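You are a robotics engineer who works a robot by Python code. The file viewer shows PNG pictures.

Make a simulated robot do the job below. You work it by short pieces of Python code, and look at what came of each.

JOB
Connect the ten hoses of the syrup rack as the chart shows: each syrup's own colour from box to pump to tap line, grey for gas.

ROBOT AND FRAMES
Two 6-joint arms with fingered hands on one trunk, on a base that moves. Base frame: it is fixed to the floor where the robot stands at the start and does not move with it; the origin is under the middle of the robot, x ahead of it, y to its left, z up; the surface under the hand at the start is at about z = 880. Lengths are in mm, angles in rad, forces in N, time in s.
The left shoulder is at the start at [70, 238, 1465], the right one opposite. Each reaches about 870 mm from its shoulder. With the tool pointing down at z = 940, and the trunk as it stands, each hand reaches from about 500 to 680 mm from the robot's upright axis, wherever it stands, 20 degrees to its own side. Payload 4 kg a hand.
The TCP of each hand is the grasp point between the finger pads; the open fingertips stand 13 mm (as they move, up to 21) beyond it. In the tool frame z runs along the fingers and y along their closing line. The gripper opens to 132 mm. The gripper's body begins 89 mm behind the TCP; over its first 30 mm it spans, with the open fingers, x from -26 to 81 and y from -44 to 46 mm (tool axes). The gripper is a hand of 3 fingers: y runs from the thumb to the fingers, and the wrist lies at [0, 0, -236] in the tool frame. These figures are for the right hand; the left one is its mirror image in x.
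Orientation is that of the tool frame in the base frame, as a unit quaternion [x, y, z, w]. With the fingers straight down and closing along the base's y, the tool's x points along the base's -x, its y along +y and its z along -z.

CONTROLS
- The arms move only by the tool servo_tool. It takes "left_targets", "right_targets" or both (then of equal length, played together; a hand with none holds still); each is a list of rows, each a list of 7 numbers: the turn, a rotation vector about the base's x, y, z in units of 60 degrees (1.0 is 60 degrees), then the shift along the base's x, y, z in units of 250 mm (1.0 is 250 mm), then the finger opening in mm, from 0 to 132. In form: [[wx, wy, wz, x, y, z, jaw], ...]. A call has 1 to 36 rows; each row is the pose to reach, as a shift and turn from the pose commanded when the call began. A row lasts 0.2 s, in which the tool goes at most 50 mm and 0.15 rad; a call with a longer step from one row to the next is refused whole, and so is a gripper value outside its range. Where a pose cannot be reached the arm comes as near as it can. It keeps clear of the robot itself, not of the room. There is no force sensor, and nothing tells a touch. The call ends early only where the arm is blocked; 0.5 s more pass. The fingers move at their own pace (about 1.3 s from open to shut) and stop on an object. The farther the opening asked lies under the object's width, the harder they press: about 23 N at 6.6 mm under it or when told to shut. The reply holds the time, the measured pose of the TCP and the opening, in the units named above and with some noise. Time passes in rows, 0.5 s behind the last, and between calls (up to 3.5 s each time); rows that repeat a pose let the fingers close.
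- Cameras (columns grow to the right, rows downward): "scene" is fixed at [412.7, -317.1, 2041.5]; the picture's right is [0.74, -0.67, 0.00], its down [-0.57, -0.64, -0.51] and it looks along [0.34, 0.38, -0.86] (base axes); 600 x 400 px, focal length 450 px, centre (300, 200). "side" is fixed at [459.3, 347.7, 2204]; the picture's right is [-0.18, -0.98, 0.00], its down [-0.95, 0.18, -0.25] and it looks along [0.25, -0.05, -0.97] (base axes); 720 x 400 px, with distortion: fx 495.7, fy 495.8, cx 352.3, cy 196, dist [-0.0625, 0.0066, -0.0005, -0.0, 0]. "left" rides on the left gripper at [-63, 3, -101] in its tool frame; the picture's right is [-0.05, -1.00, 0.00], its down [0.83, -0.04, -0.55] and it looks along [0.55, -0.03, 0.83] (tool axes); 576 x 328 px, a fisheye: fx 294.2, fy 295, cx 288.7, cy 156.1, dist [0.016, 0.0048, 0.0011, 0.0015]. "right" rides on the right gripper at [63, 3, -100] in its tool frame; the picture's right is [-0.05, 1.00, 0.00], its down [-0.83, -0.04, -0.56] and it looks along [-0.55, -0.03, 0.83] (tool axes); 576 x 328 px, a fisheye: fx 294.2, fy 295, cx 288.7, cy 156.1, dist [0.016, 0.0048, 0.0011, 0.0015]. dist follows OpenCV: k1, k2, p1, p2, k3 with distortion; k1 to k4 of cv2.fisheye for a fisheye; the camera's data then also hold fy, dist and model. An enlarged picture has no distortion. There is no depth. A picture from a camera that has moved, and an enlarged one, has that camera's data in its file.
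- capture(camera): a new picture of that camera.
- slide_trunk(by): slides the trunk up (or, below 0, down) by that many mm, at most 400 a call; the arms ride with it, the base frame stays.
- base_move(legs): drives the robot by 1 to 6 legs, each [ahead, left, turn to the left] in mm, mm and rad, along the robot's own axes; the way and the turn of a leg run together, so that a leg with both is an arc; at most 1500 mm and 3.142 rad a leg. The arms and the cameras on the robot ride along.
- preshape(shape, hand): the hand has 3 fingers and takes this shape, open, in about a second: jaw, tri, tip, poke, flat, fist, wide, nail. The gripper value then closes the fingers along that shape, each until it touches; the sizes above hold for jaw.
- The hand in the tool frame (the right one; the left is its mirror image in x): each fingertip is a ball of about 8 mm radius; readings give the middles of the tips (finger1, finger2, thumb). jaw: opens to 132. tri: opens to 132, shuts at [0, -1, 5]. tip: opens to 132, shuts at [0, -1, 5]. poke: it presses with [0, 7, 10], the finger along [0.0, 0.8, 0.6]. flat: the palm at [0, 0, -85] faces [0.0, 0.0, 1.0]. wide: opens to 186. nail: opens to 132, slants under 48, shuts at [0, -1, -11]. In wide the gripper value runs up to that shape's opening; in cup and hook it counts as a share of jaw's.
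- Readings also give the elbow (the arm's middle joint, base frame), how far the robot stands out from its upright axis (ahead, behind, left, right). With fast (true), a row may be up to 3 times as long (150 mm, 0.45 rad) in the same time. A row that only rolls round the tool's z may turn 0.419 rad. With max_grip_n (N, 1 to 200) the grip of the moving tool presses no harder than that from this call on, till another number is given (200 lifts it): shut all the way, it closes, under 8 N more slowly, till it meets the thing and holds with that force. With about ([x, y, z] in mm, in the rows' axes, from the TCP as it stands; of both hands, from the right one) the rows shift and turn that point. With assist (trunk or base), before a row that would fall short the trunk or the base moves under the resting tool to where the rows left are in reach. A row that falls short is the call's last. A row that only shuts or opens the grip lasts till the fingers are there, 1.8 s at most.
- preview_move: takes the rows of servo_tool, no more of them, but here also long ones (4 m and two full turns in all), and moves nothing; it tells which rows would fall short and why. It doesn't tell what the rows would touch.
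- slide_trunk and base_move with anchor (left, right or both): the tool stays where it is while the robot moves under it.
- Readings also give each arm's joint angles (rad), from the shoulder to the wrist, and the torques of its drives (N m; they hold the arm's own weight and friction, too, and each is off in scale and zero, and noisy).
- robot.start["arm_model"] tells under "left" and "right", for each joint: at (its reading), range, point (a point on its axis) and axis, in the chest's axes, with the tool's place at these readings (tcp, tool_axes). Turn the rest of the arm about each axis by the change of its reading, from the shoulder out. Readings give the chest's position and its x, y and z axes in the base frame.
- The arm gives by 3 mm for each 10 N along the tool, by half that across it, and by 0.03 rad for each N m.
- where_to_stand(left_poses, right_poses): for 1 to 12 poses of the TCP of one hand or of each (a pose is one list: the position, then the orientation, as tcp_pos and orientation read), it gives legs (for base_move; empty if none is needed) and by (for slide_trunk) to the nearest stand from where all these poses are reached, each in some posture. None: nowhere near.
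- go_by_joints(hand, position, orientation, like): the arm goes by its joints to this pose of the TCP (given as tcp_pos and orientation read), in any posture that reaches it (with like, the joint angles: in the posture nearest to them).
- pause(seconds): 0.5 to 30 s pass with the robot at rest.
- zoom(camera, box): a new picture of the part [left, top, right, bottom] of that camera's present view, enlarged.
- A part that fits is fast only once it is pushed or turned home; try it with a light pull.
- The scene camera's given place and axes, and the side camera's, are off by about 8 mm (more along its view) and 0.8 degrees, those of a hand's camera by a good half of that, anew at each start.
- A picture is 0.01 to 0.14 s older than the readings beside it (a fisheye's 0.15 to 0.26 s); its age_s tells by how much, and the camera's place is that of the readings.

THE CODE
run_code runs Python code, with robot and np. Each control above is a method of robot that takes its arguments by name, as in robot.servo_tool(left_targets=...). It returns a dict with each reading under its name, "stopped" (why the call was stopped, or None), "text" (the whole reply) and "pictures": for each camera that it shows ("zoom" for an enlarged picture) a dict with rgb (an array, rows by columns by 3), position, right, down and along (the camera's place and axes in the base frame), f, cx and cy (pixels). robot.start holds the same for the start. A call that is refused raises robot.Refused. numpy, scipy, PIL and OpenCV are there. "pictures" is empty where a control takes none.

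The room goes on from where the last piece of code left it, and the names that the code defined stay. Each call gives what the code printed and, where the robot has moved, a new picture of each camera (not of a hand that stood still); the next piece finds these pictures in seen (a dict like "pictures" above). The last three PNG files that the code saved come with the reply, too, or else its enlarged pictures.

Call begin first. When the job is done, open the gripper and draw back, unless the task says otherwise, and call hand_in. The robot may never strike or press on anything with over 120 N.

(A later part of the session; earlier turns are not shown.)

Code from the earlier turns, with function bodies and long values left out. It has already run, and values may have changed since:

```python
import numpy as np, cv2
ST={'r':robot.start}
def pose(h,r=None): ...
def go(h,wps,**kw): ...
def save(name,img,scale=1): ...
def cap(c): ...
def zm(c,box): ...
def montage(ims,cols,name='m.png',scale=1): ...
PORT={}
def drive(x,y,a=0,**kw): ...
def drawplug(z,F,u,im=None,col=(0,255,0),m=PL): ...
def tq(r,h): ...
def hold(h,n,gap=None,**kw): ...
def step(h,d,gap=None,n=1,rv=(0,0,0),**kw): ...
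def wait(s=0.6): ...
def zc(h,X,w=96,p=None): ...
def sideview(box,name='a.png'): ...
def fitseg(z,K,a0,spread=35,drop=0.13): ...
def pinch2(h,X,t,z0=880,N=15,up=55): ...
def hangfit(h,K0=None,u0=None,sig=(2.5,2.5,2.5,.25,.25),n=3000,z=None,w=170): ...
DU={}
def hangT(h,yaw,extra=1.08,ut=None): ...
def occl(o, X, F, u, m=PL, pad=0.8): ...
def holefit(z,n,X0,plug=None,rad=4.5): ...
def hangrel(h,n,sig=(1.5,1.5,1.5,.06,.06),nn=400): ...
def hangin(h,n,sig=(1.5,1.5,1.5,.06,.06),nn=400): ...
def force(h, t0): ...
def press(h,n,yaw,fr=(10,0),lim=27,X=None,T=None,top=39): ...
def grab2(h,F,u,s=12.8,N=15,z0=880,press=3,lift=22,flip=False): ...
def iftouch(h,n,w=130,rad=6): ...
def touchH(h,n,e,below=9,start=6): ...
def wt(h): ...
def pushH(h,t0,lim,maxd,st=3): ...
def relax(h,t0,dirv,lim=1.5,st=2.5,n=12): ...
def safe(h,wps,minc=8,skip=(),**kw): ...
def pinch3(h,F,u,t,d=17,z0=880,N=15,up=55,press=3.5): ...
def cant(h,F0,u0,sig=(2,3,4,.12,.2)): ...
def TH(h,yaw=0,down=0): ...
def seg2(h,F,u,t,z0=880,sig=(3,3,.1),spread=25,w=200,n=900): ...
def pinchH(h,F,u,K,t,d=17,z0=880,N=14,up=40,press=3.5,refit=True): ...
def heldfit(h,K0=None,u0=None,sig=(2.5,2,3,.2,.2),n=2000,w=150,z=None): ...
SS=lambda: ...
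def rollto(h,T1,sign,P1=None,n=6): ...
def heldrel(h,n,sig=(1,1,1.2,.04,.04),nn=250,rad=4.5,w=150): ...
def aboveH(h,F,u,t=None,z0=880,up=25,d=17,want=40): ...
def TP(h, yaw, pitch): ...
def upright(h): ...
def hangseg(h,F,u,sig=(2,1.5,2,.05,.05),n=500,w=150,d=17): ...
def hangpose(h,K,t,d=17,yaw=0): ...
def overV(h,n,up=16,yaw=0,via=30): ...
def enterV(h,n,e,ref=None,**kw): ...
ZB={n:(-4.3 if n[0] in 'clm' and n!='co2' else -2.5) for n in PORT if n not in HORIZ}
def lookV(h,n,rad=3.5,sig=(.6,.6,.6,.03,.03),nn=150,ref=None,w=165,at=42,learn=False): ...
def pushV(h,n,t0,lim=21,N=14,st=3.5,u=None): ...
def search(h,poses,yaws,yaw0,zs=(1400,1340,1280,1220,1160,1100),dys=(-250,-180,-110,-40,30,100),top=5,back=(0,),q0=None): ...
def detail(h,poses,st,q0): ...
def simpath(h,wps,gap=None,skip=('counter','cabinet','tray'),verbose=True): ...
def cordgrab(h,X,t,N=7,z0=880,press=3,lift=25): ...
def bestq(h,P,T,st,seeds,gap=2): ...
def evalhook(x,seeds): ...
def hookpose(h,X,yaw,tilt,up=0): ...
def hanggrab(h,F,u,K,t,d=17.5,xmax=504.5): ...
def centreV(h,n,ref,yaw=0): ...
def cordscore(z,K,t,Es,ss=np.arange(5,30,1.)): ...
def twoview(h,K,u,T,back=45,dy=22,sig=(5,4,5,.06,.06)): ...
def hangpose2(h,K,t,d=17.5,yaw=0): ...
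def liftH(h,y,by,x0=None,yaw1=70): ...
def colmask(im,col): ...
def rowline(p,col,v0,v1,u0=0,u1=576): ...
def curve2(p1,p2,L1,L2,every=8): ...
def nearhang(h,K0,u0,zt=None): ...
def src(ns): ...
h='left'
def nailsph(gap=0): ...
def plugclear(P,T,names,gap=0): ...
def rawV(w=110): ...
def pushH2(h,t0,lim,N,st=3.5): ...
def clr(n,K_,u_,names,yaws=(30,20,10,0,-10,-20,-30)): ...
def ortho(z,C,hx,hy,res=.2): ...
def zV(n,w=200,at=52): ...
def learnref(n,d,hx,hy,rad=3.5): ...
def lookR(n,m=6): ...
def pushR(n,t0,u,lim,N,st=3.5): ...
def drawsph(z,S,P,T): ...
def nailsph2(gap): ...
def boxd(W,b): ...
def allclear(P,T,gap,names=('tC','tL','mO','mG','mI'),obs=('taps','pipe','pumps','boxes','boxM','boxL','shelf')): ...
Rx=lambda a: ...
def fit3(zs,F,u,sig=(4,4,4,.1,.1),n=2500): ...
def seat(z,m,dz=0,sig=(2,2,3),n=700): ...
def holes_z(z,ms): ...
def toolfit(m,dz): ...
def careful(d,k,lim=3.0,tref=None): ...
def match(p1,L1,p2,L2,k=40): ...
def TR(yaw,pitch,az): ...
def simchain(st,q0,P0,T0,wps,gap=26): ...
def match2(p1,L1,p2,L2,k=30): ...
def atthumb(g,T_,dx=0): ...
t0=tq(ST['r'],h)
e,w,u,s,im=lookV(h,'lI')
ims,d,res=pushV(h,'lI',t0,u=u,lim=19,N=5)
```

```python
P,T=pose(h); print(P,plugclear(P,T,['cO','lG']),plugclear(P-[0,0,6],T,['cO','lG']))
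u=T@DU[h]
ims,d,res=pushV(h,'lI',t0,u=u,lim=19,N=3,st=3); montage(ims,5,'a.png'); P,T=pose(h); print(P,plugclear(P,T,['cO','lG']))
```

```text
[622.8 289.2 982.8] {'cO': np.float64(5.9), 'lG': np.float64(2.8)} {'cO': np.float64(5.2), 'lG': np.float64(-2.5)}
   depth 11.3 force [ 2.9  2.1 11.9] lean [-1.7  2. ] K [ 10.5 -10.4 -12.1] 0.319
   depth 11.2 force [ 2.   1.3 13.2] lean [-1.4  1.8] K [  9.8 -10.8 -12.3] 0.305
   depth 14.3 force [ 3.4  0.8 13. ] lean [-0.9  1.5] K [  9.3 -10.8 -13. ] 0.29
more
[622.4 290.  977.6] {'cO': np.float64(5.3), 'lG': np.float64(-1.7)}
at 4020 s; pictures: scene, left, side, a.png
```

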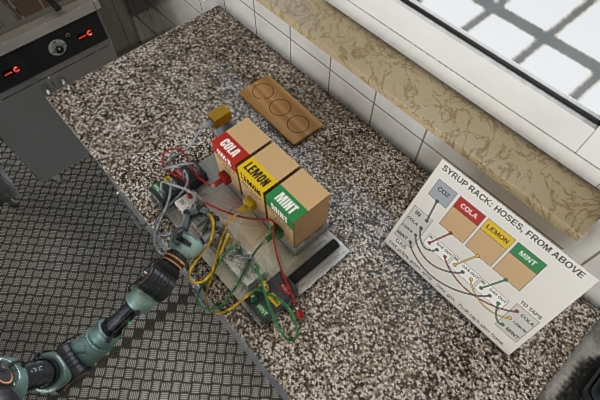

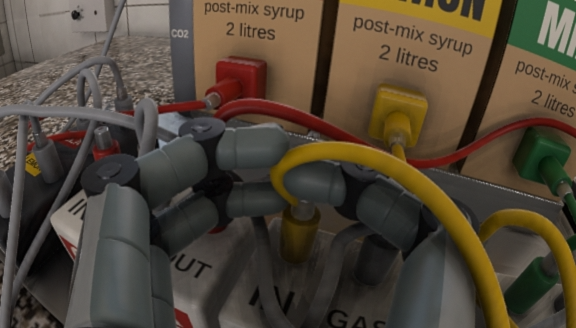

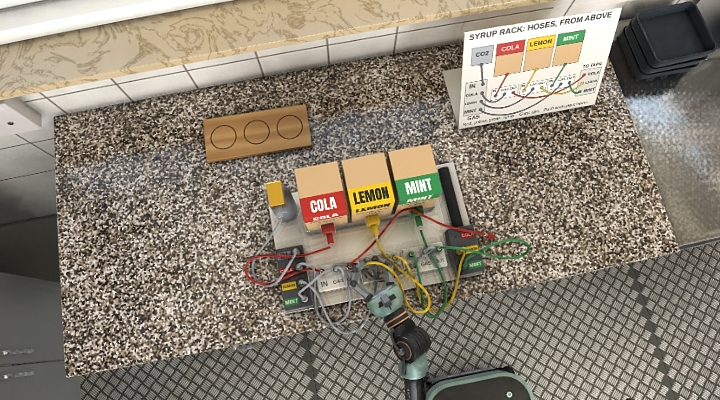

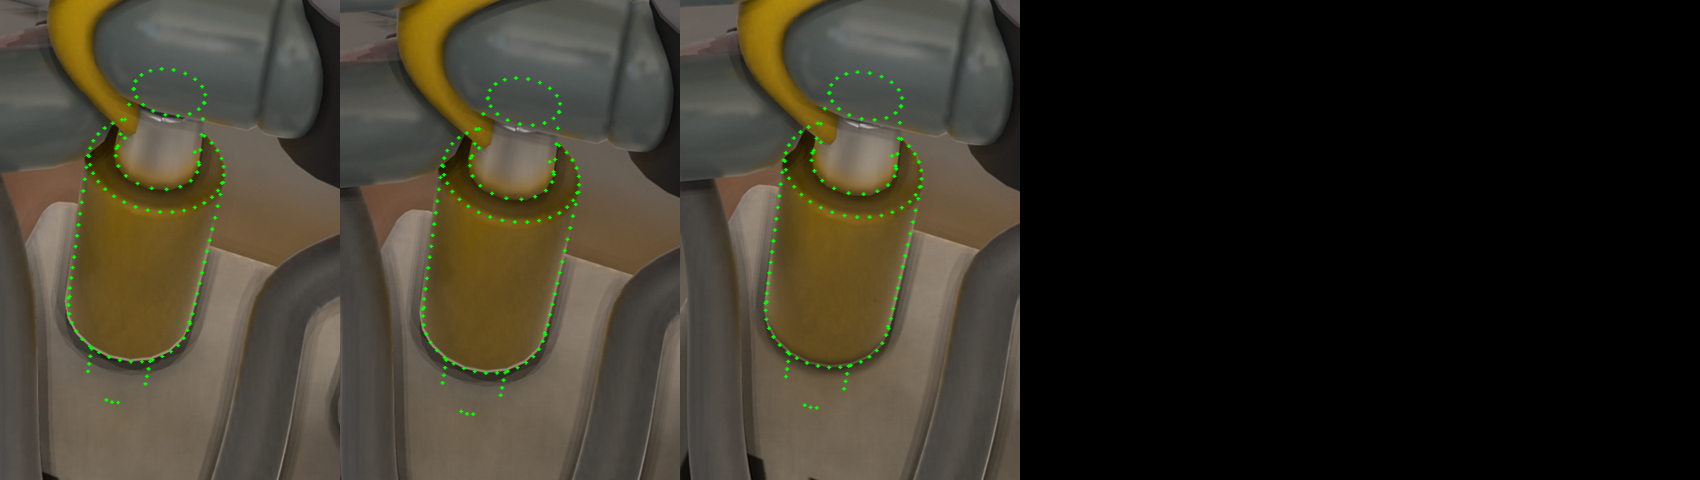

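```python
P,T=pose(h); u=T@DU[h]
ims,d,res=pushV(h,'lI',t0,u=u,lim=19,N=3,st=2.5); montage(ims,5,'a.png'); P,T=pose(h); print(P,plugclear(P,T,['cO','lG']))
z=zc(h,PORT['lI']+[0,-15,15],170); save('b.png',z['rgb'])
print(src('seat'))
```

```text
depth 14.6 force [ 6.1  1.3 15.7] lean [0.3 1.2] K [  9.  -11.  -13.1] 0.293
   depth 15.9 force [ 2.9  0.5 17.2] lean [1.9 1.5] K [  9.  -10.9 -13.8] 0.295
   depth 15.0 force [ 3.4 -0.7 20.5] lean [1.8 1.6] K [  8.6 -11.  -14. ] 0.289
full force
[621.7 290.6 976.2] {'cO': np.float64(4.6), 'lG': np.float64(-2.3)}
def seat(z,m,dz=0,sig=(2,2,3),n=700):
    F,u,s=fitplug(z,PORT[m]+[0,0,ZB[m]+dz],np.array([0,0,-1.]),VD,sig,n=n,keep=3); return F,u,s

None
at 4024 s; pictures: scene, left, side, a.png, b.png
```

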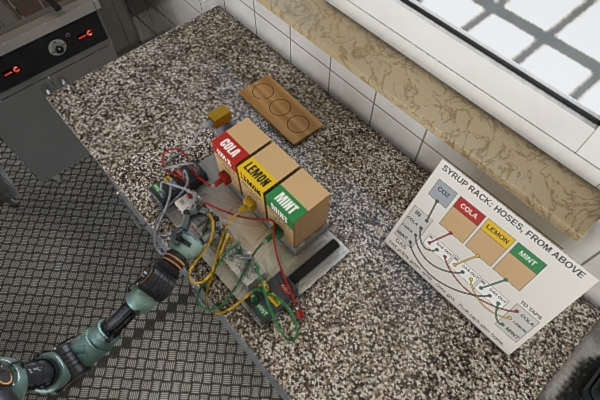

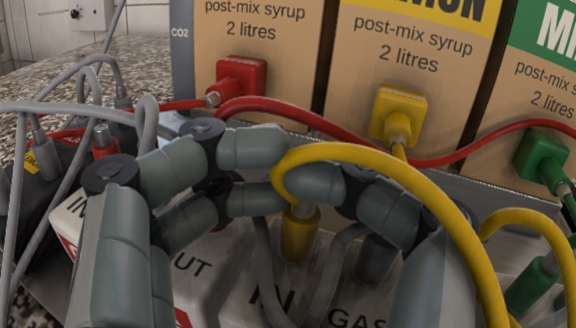

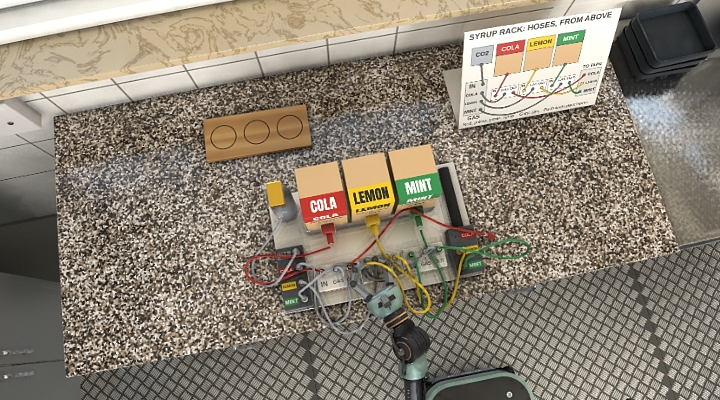

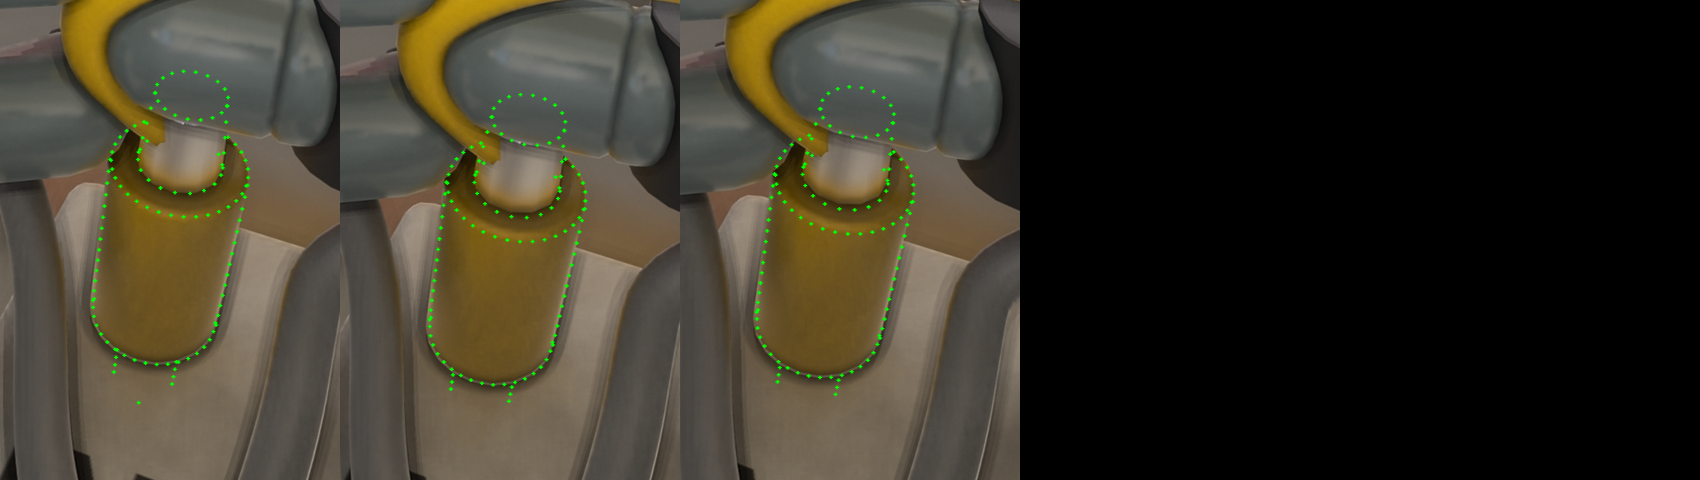

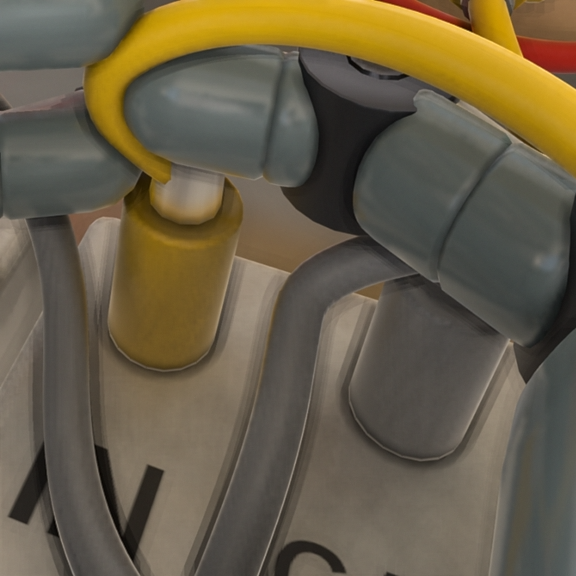

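```python
relax(h,t0,[0,0,1.],lim=3.0); print(pose(h)[0]); ims=[cap('left')['rgb']]
hold(h,4,gap=14); ims.append(cap('left')['rgb']); print(force(h,t0))
step(h,[0,0,6],n=3,gap=28); ims.append(cap('left')['rgb']); print(force(h,t0),pose(h)[0])
montage(ims,2,'a.png'); sideview([330,210,470,350],'c.png')
```

```text
relaxed [ 1.6 -0.7  2.8]
[622.1 292.1 981.7]
[-0.1 -0.7  1.2]
[3.2 0.8 0.3] [625.3 293.8 986.2]
at 4030 s; pictures: scene, left, side, a.png, c.png
```

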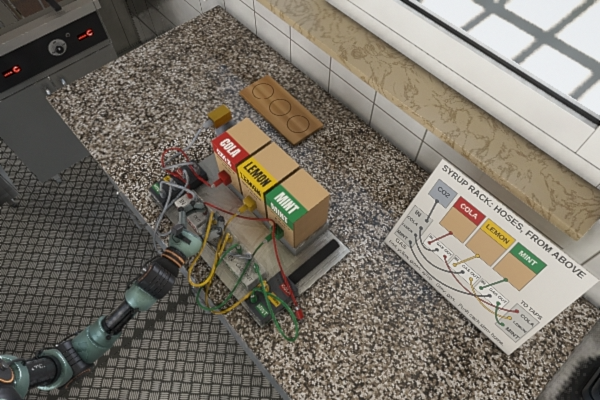

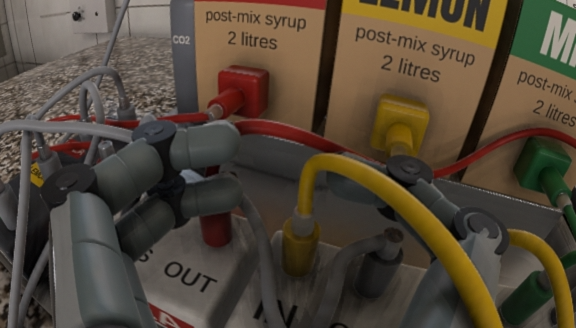

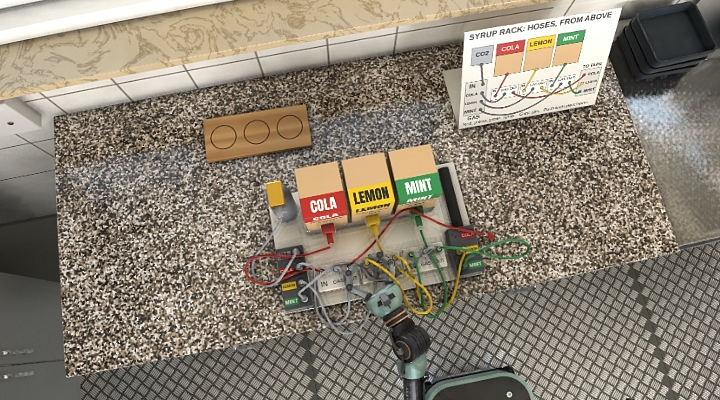

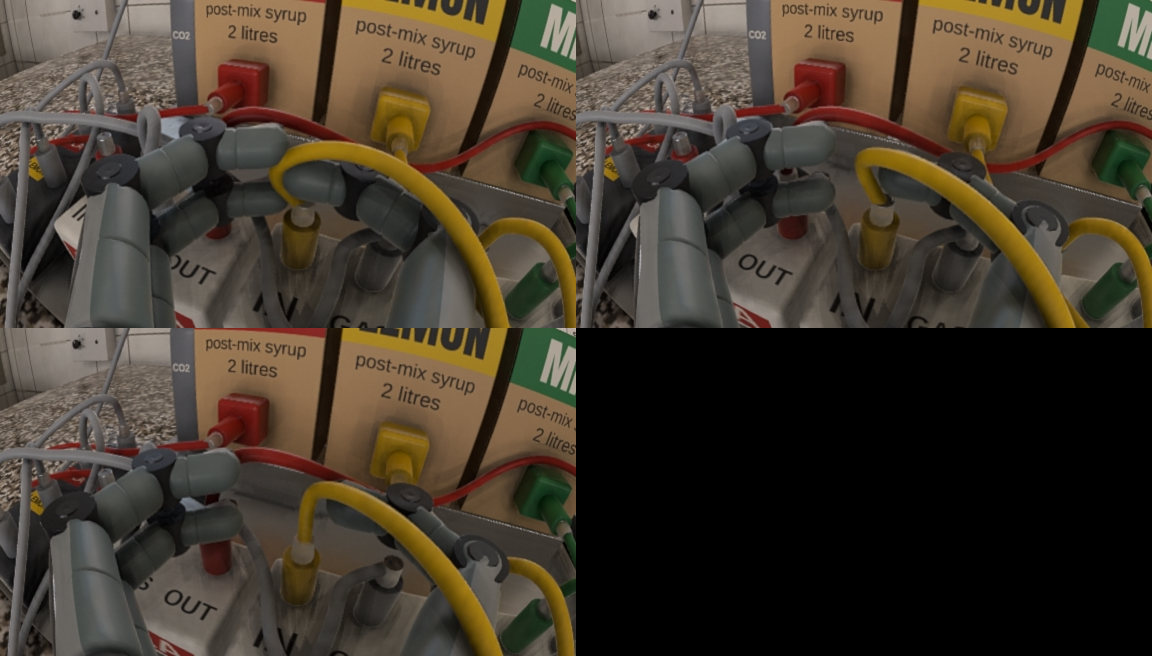

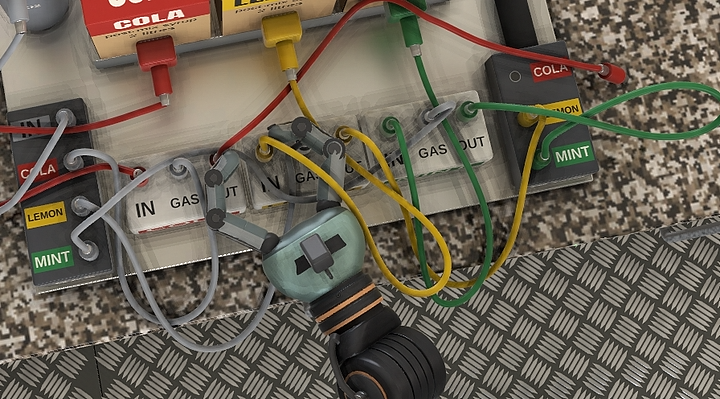

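```python
P,T=pose(h); tA=tq(ST['r'],h); ims=[]
hold(h,3,gap=36)
for i in range(4):
    step(h,-T[:,2]*9*np.array([1,1,0]),n=2); ims.append(cap('left')['rgb']); print(force(h,tA),pose(h)[0])
montage(ims,2,'a.png'); sideview([330,210,470,350],'c.png')
```

```text
[1.5 1.  0.1] [615.7 290.2 985.7]
[ 1.9  1.7 -0.9] [607.9 288.  985.5]
[ 4.   1.3 -0.3] [598.5 284.5 988.4]
[4.  2.  1.2] [588.6 281.2 985.2]
at 4034 s; pictures: scene, left, side, a.png, c.png
```

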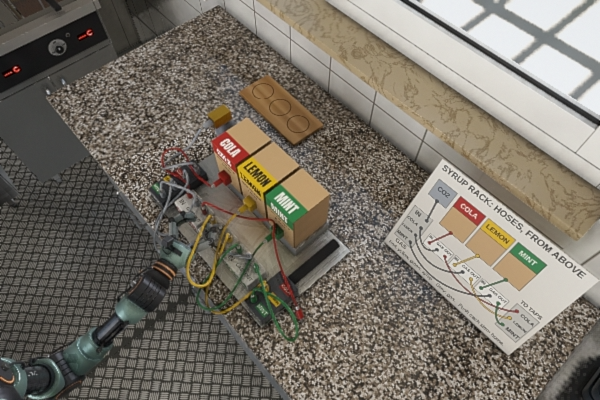

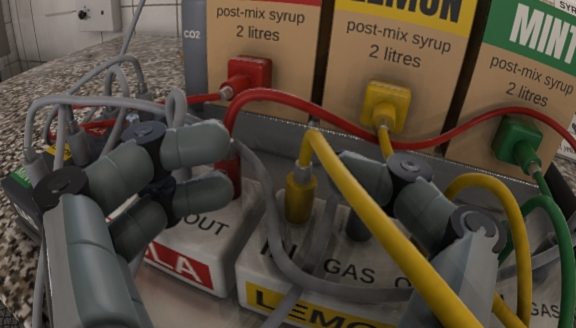

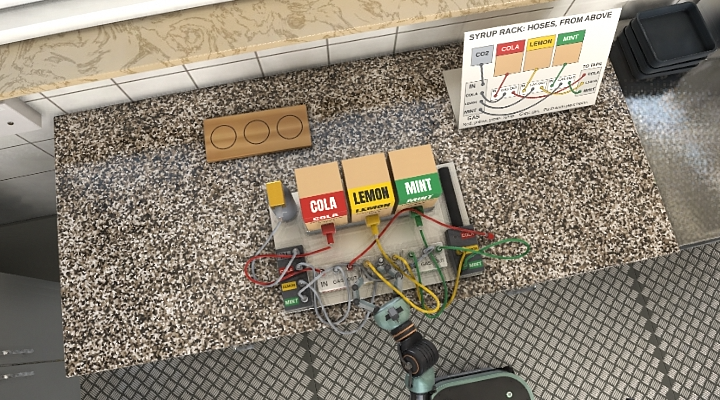

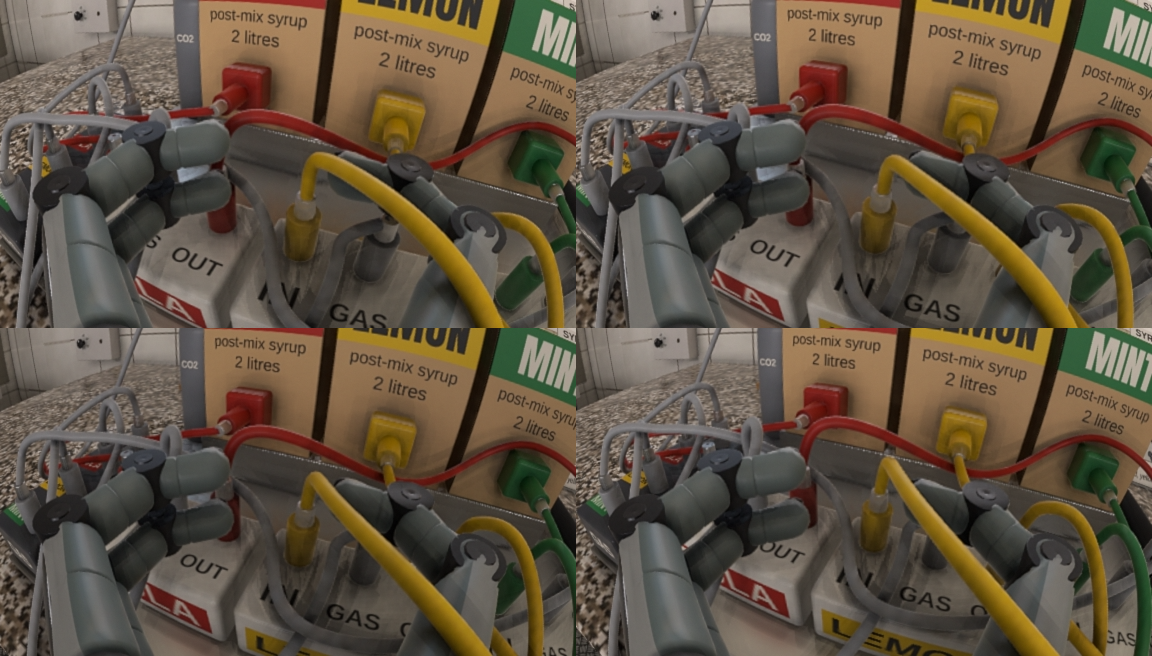

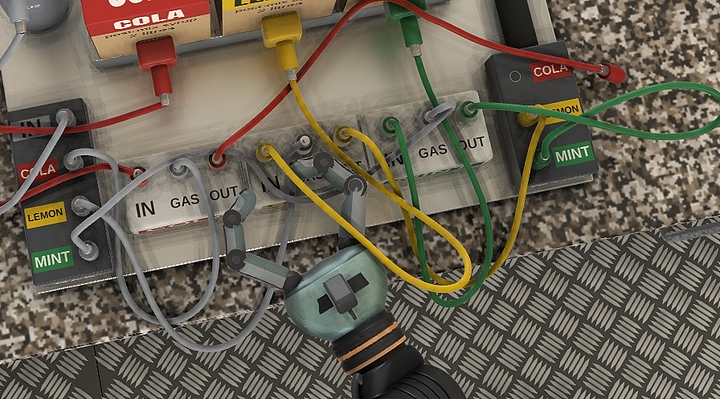

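```python
P,T=pose(h); ims=[]; print(ST['r']["left joints allow a turn about the tool's z of"])
ax=T[:,2]
for i in range(3):
    step(h,[-2,2,-2],rv=tuple(ax*np.radians(9)),n=3); ims.append(cap('left')['rgb']); print(force(h,tA),pose(h)[0],pose(h)[1][:,1])
    if i==0 and abs(pose(h)[1][2,1]-T[2,1])>.3: break
montage(ims,2,'a.png'); sideview([330,210,470,350],'c.png')
z=zm('scene',[140,200,270,330]); save('b.png',z['pictures']['zoom']['rgb'] if 'pictures' in z else z['rgb'])
```

```text
[5.236, -0.698]
[1.5 1.1 0.7] [589.  283.3 985.5] [-0.3  0.9  0.1]
[2.4 1.5 1.2] [586.  284.8 982.8] [-0.3  0.9  0.3]
[1.1 0.2 1.7] [584.2 286.  981.3] [-0.3  0.8  0.4]
at 4037 s; pictures: scene, left, side, a.png, c.png, b.png
```

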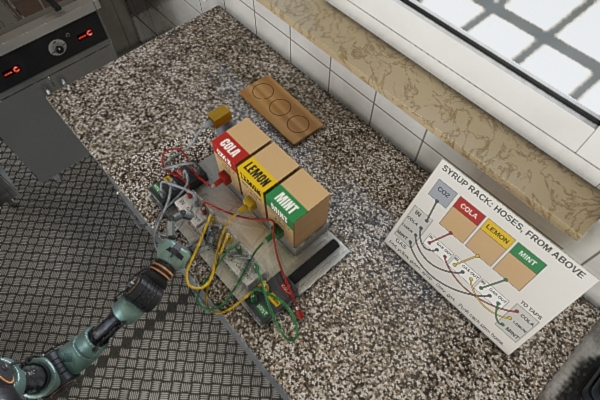

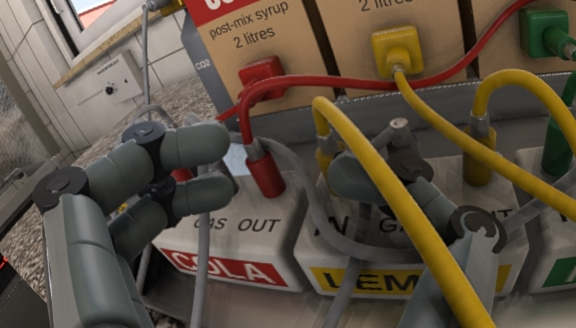

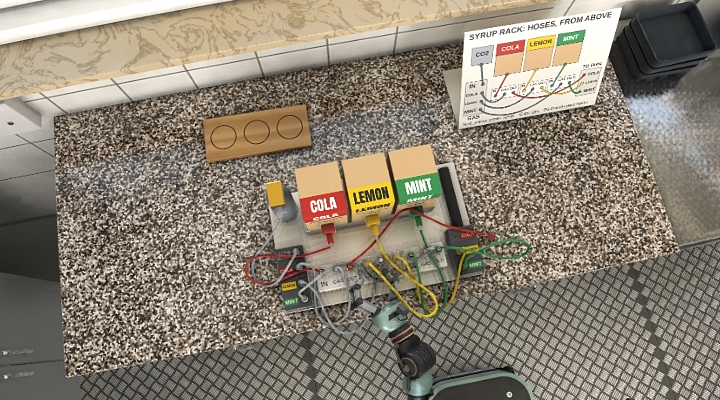

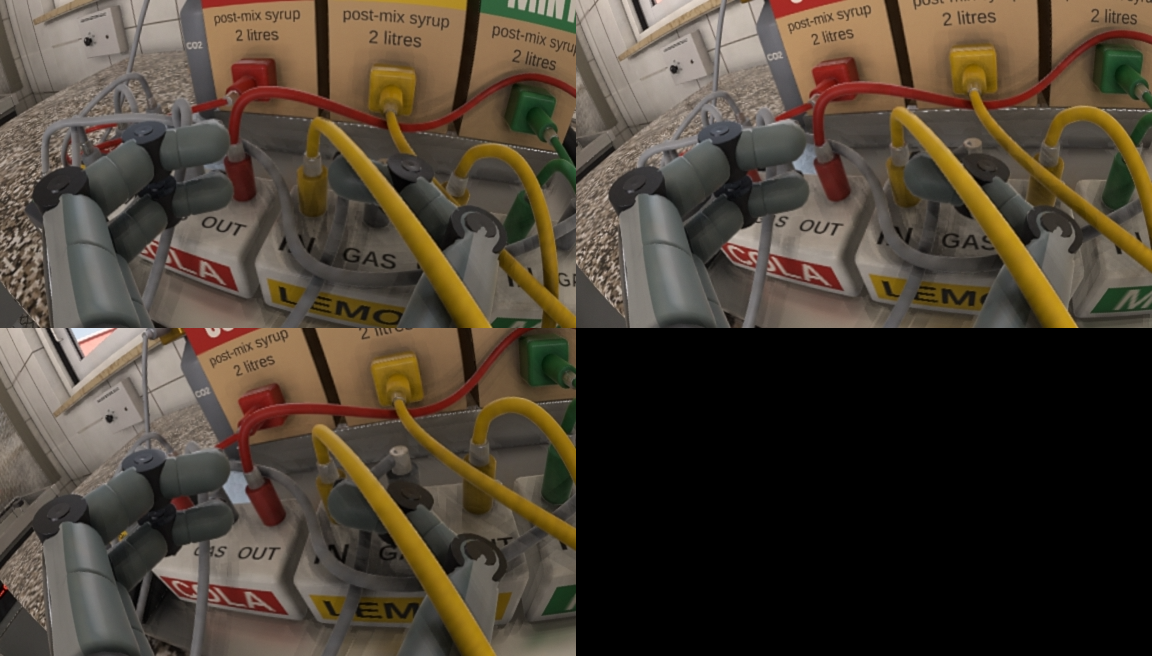

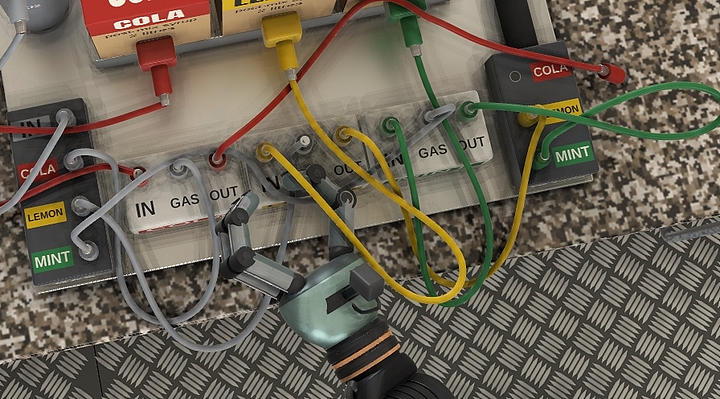

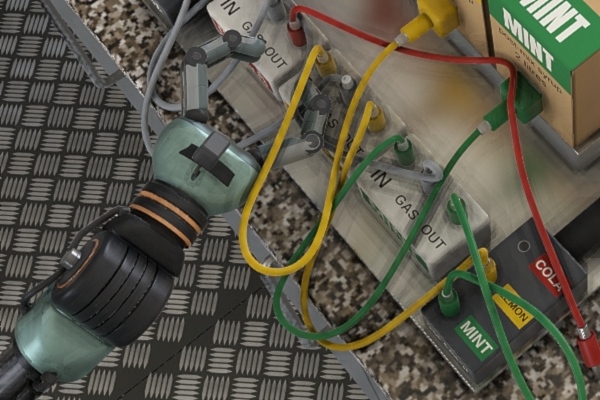

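```python
ims=[]
for i in range(4):
    step(h,[-12,5,-3],n=2); ims.append(cap('left')['rgb']); print(force(h,tA),pose(h)[0])
montage(ims,2,'a.png'); sideview([330,210,470,350],'c.png')
z=zm('scene',[140,200,270,330]); save('b.png',z['pictures']['zoom']['rgb'] if 'pictures' in z else z['rgb'])
```

```text
[5.7 1.6 2. ] [572. 291. 979.]
[5.  1.7 2.5] [560.3 294.7 975.1]
[4.8 0.8 1.6] [548.2 300.5 972.3]
[8.  1.3 1.4] [534.7 306.1 968.7]
at 4040 s; pictures: scene, left, side, a.png, c.png, b.png
```

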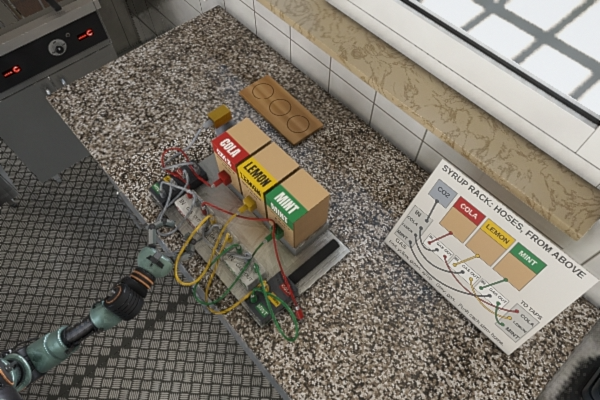

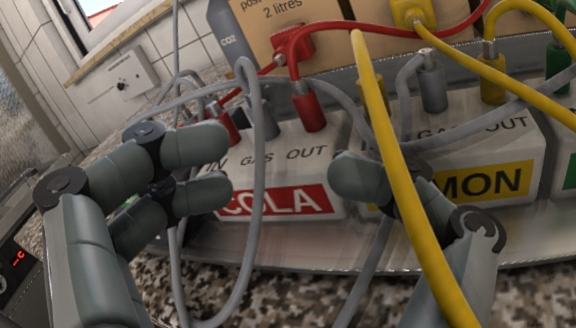

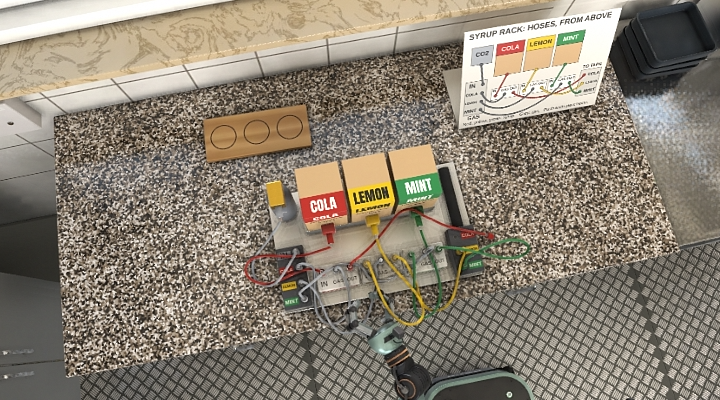

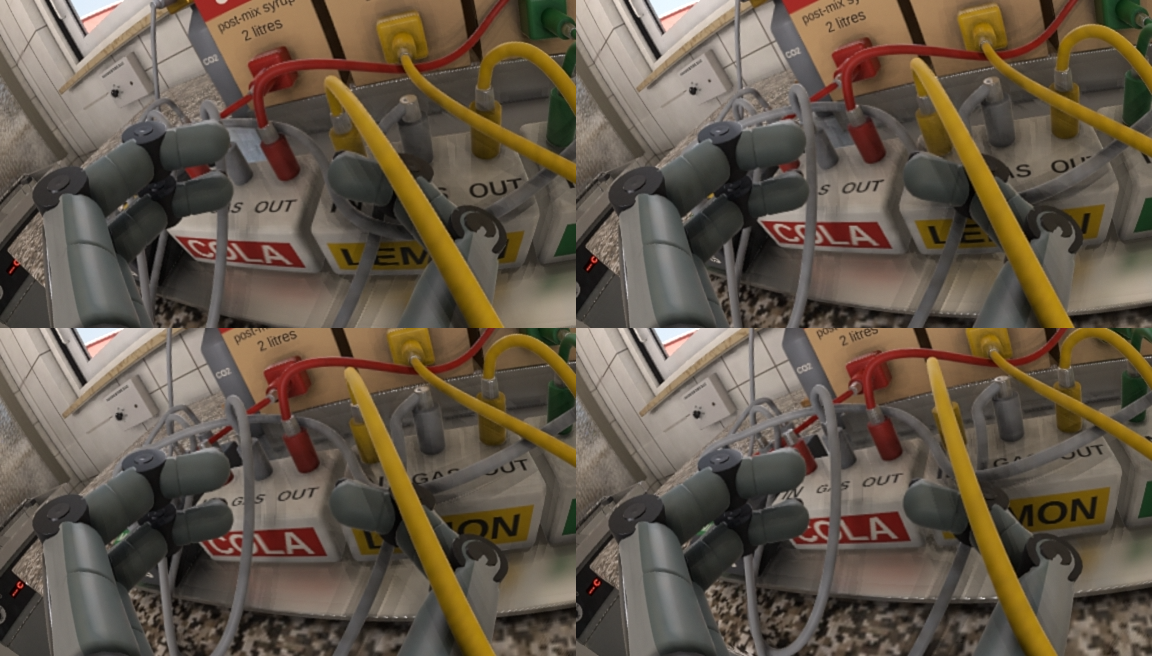

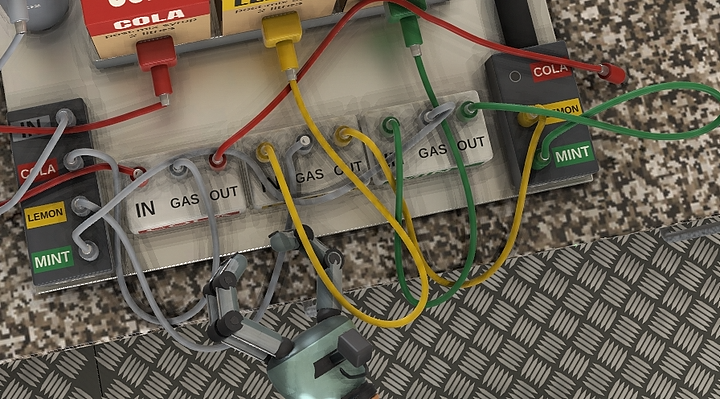

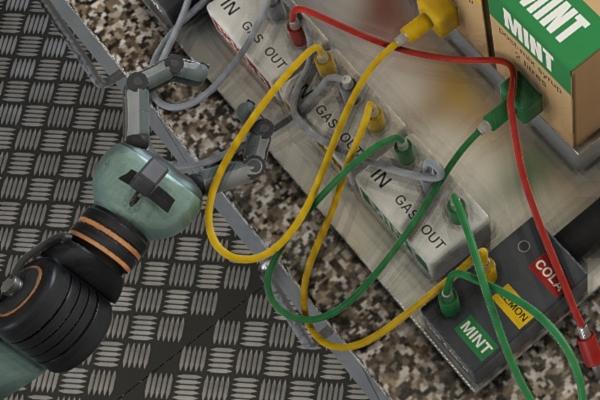

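```python
ims=[]
for d in ([-3,0,-9],[-3,0,-9],[-12,0,-2],[-12,0,-2]):
    step(h,d,n=2); ims.append(cap('left')['rgb']); print(force(h,tA),pose(h)[0])
montage(ims,2,'a.png'); sideview([330,230,470,370],'c.png')
z=zm('scene',[130,200,260,330]); save('b.png',z['pictures']['zoom']['rgb'] if 'pictures' in z else z['rgb'])
```

```text
[8.  1.5 1.2] [532.7 306.7 959.1]
[9.6 1.6 1.2] [529.  310.4 950.6]
[12.   2.5  1.7] [519.3 307.  948.8]
[14.9  2.9  1.9] [505.9 307.5 946.7]
at 4043 s; pictures: scene, left, side, a.png, c.png, b.png
```

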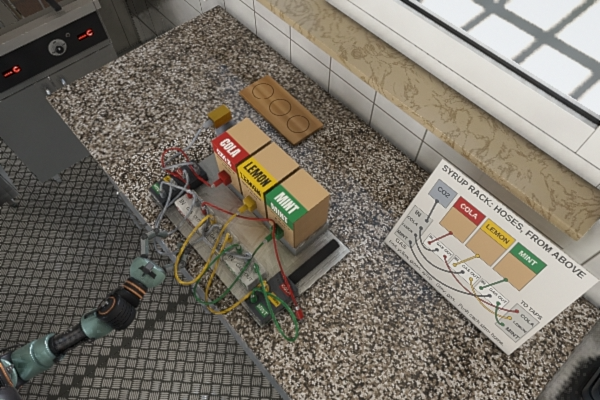

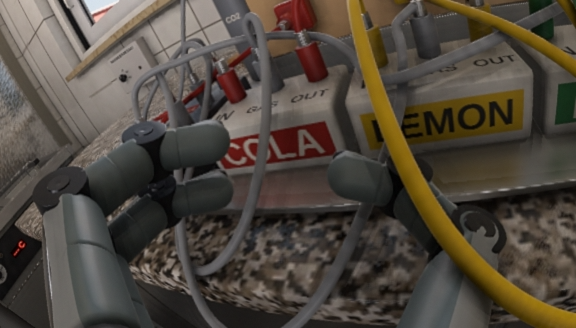

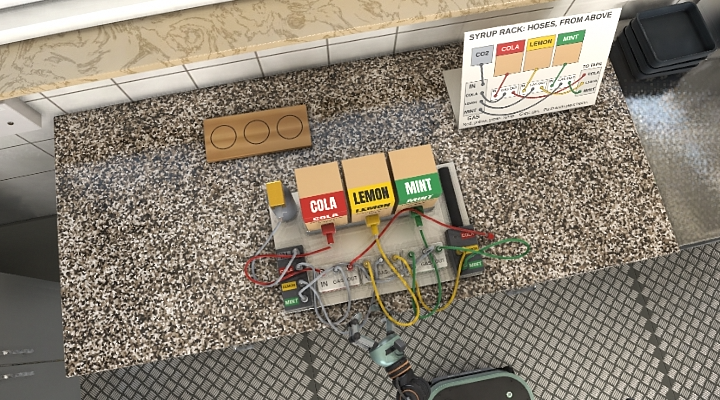

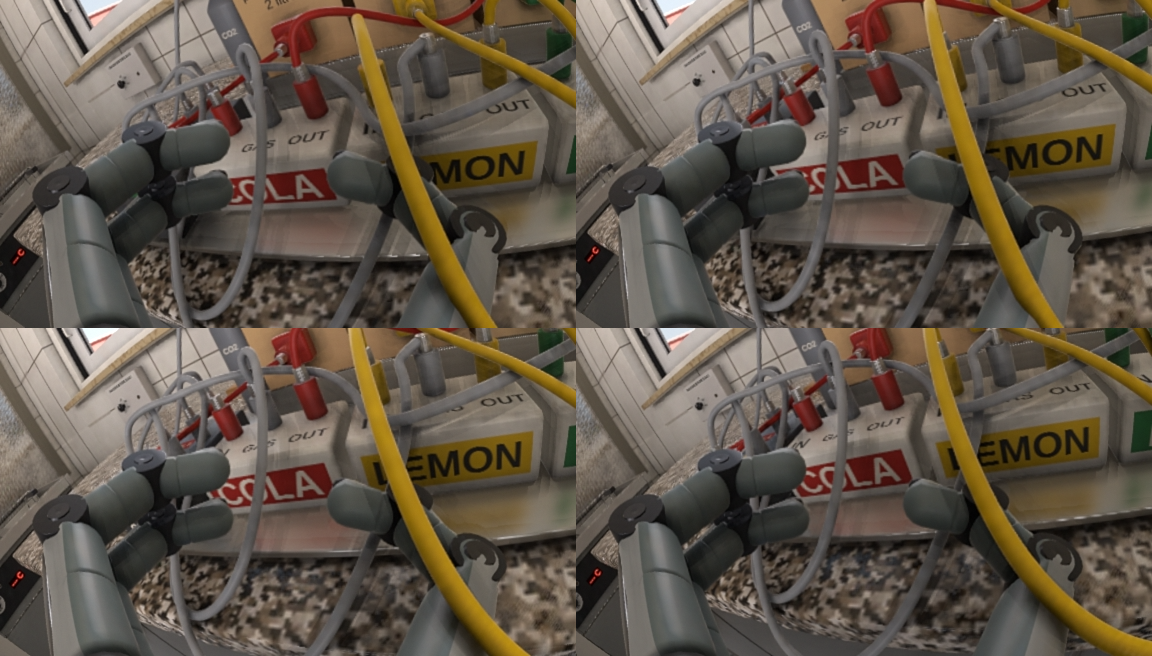

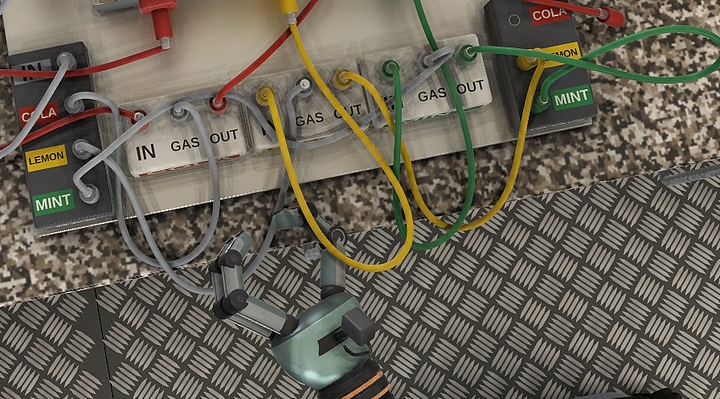

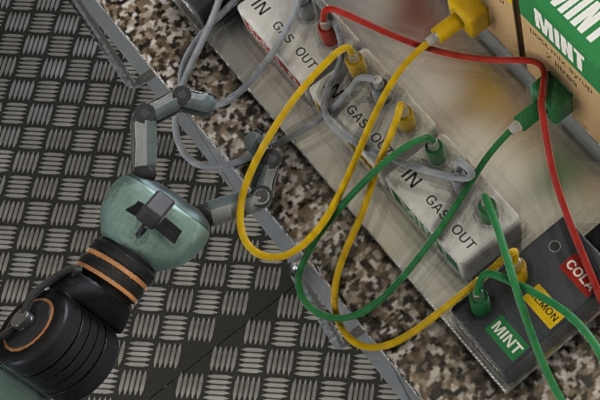

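```python
ims=[]
for d in ([-8,2,-2],[-8,2,-1],[-8,2,0],[-8,2,0]):
    step(h,d,n=2); ims.append(cap('left')['rgb']); print(force(h,tA),pose(h)[0])
montage(ims,2,'a.png'); sideview([330,230,470,370],'c.png')
```

```text
[15.3  2.9  1.7] [497.1 310.2 945.2]
[14.   2.5  2. ] [489.8 310.8 944. ]
[17.4  3.1  2.3] [482.  311.1 944.8]
[14.6  2.1  2.2] [474.  313.6 944.6]
at 4046 s; pictures: scene, left, side, a.png, c.png
```

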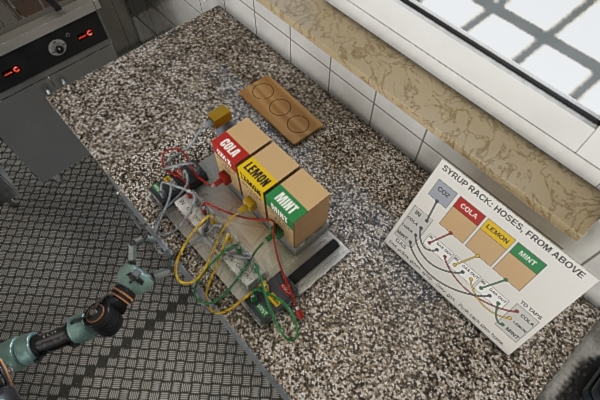

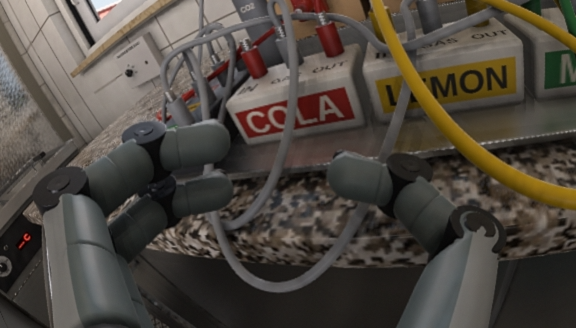

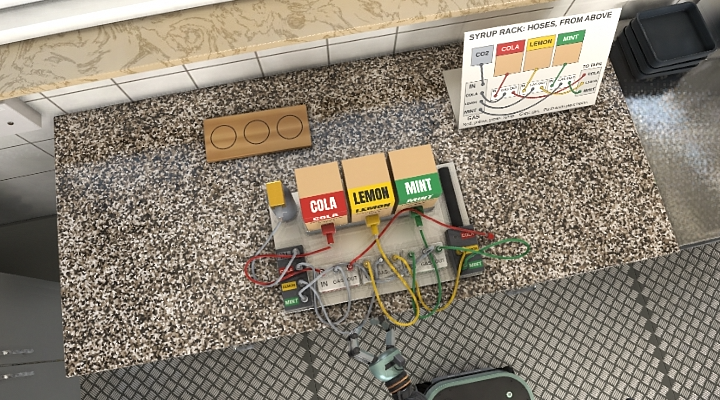

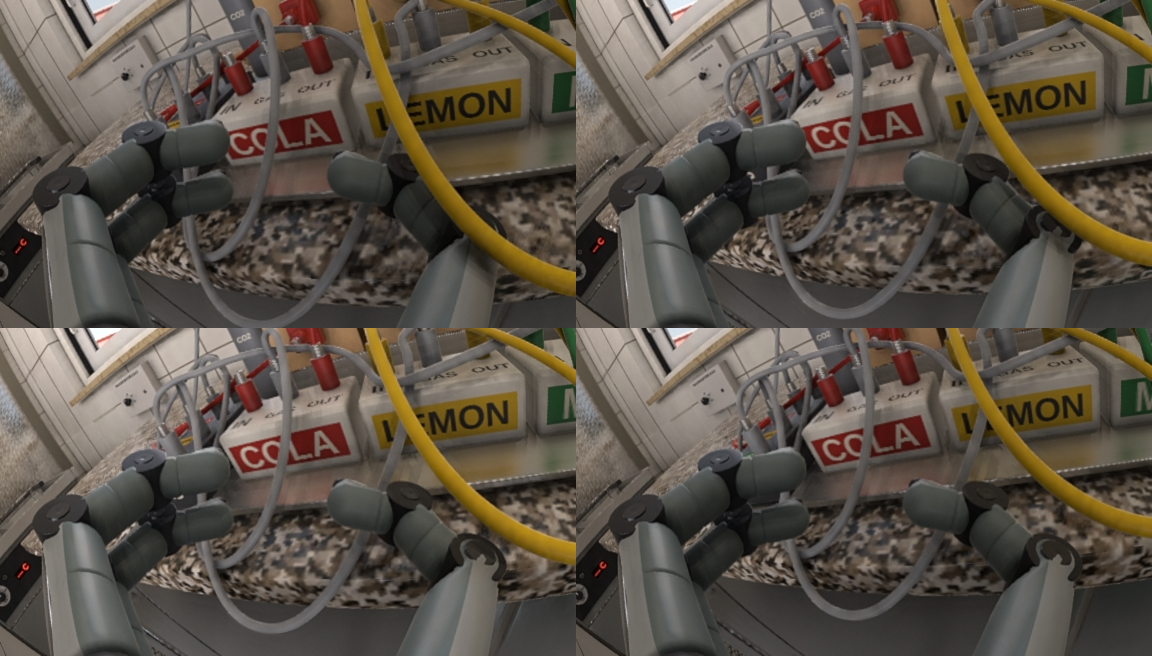

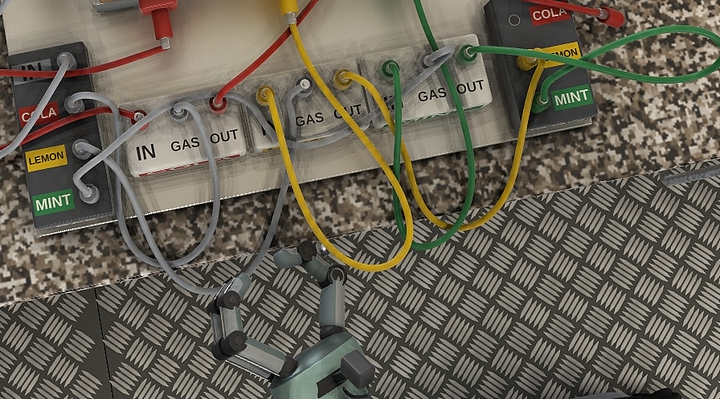

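```python
drive(-130,-72,0); P,T=pose(h); print(P)
go(h,[([380,320,945],TH(h,0))],step=10); wait(.5)
ims=[]
for C in (PORT['cG'],PORT['lG']):
    z=zc(h,C+[0,0,15],110); ims.append(z['rgb'])
montage(ims,2,'a.png')
for m in ('cI','cG','cO','lI','lG','lO'):
    z=zc(h,PORT[m]+[0,0,15],60); F,u_,s=seat(z,m); print(m,F-PORT[m]-[0,0,ZB[m]],round(s,2)); ims.append(drawplug(z,F,u_))
montage(ims[2:],3,'b.png')
```

```text
base [-129.5, -71.6, -0.015] None
[378.4 313.5 945.1]
PREVIEW: left hand would fall short: row 2, 3 (row 2: joint 6 at its end (1 is at the shoulder); short by 3.0 mm and 0.105 rad; the last pose is in reach with the trunk moved by 50.0 mm; with assist the robot looks for a place from which the rows are in reach)
Traceback (most recent call last):
  File "code515", line 2, in <module>
    go(h,[([380,320,945],TH(h,0))],step=10); wait(.5)
    ~~^^^^^^^^^^^^^^^^^^^^^^^^^^^^^^^^^^^^^
RuntimeError: preview fails
at 4048 s; pictures: scene, right, left, side
```

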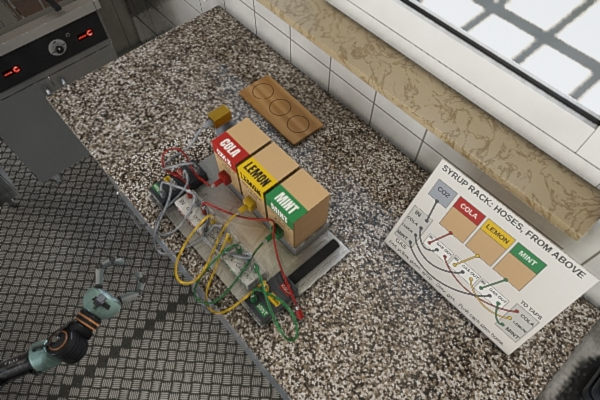

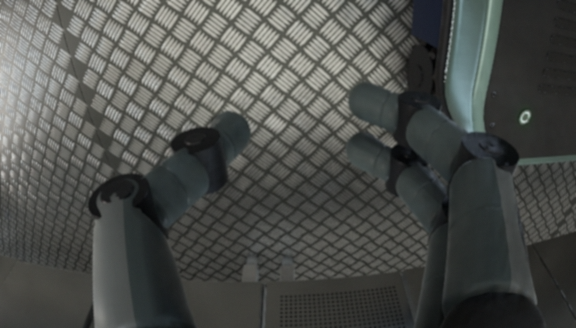

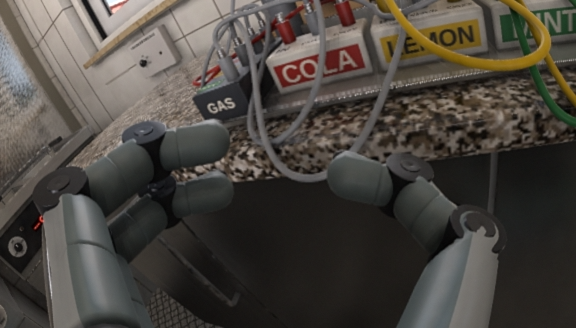

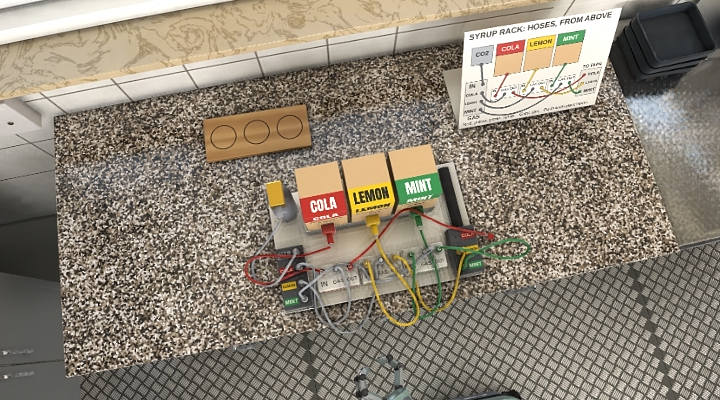

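```python
drive(-230,0,0); P,T=pose(h); print(P)
go(h,[([340,360,990],TH(h,10)),([410,320,1010],TH(h,0))],step=15); wait(.5)
ims=[]
for C in (PORT['cG'],PORT['lG']):
    z=zc(h,C+[0,0,15],110); ims.append(z['rgb'])
montage(ims,2,'a.png')
for m in ('cI','cG','cO','lI','lG','lO'):
    z=zc(h,PORT[m]+[0,0,15],60); F,u_,s=seat(z,m); print(m,F-PORT[m]-[0,0,ZB[m]],round(s,2)); ims.append(z['rgb'])
montage(ims[2:],3,'b.png')
```

```text
base [-224.9, -1.3, -0.015] None
[277.9 383.3 943.8]
cI [ 1.2 -0.7  1.3] 0.34
cG [-2.8 -1.7  1.9] 0.23
cO [ 0.9 -1.2  2. ] 0.28
lI [ 0.8 -1.9  1.7] 0.23
lG [-1.2 -1.2  2. ] 0.24
lO [ 0.1 -1.8  1.6] 0.17
at 4053 s; pictures: scene, right, left, side, a.png, b.png
```

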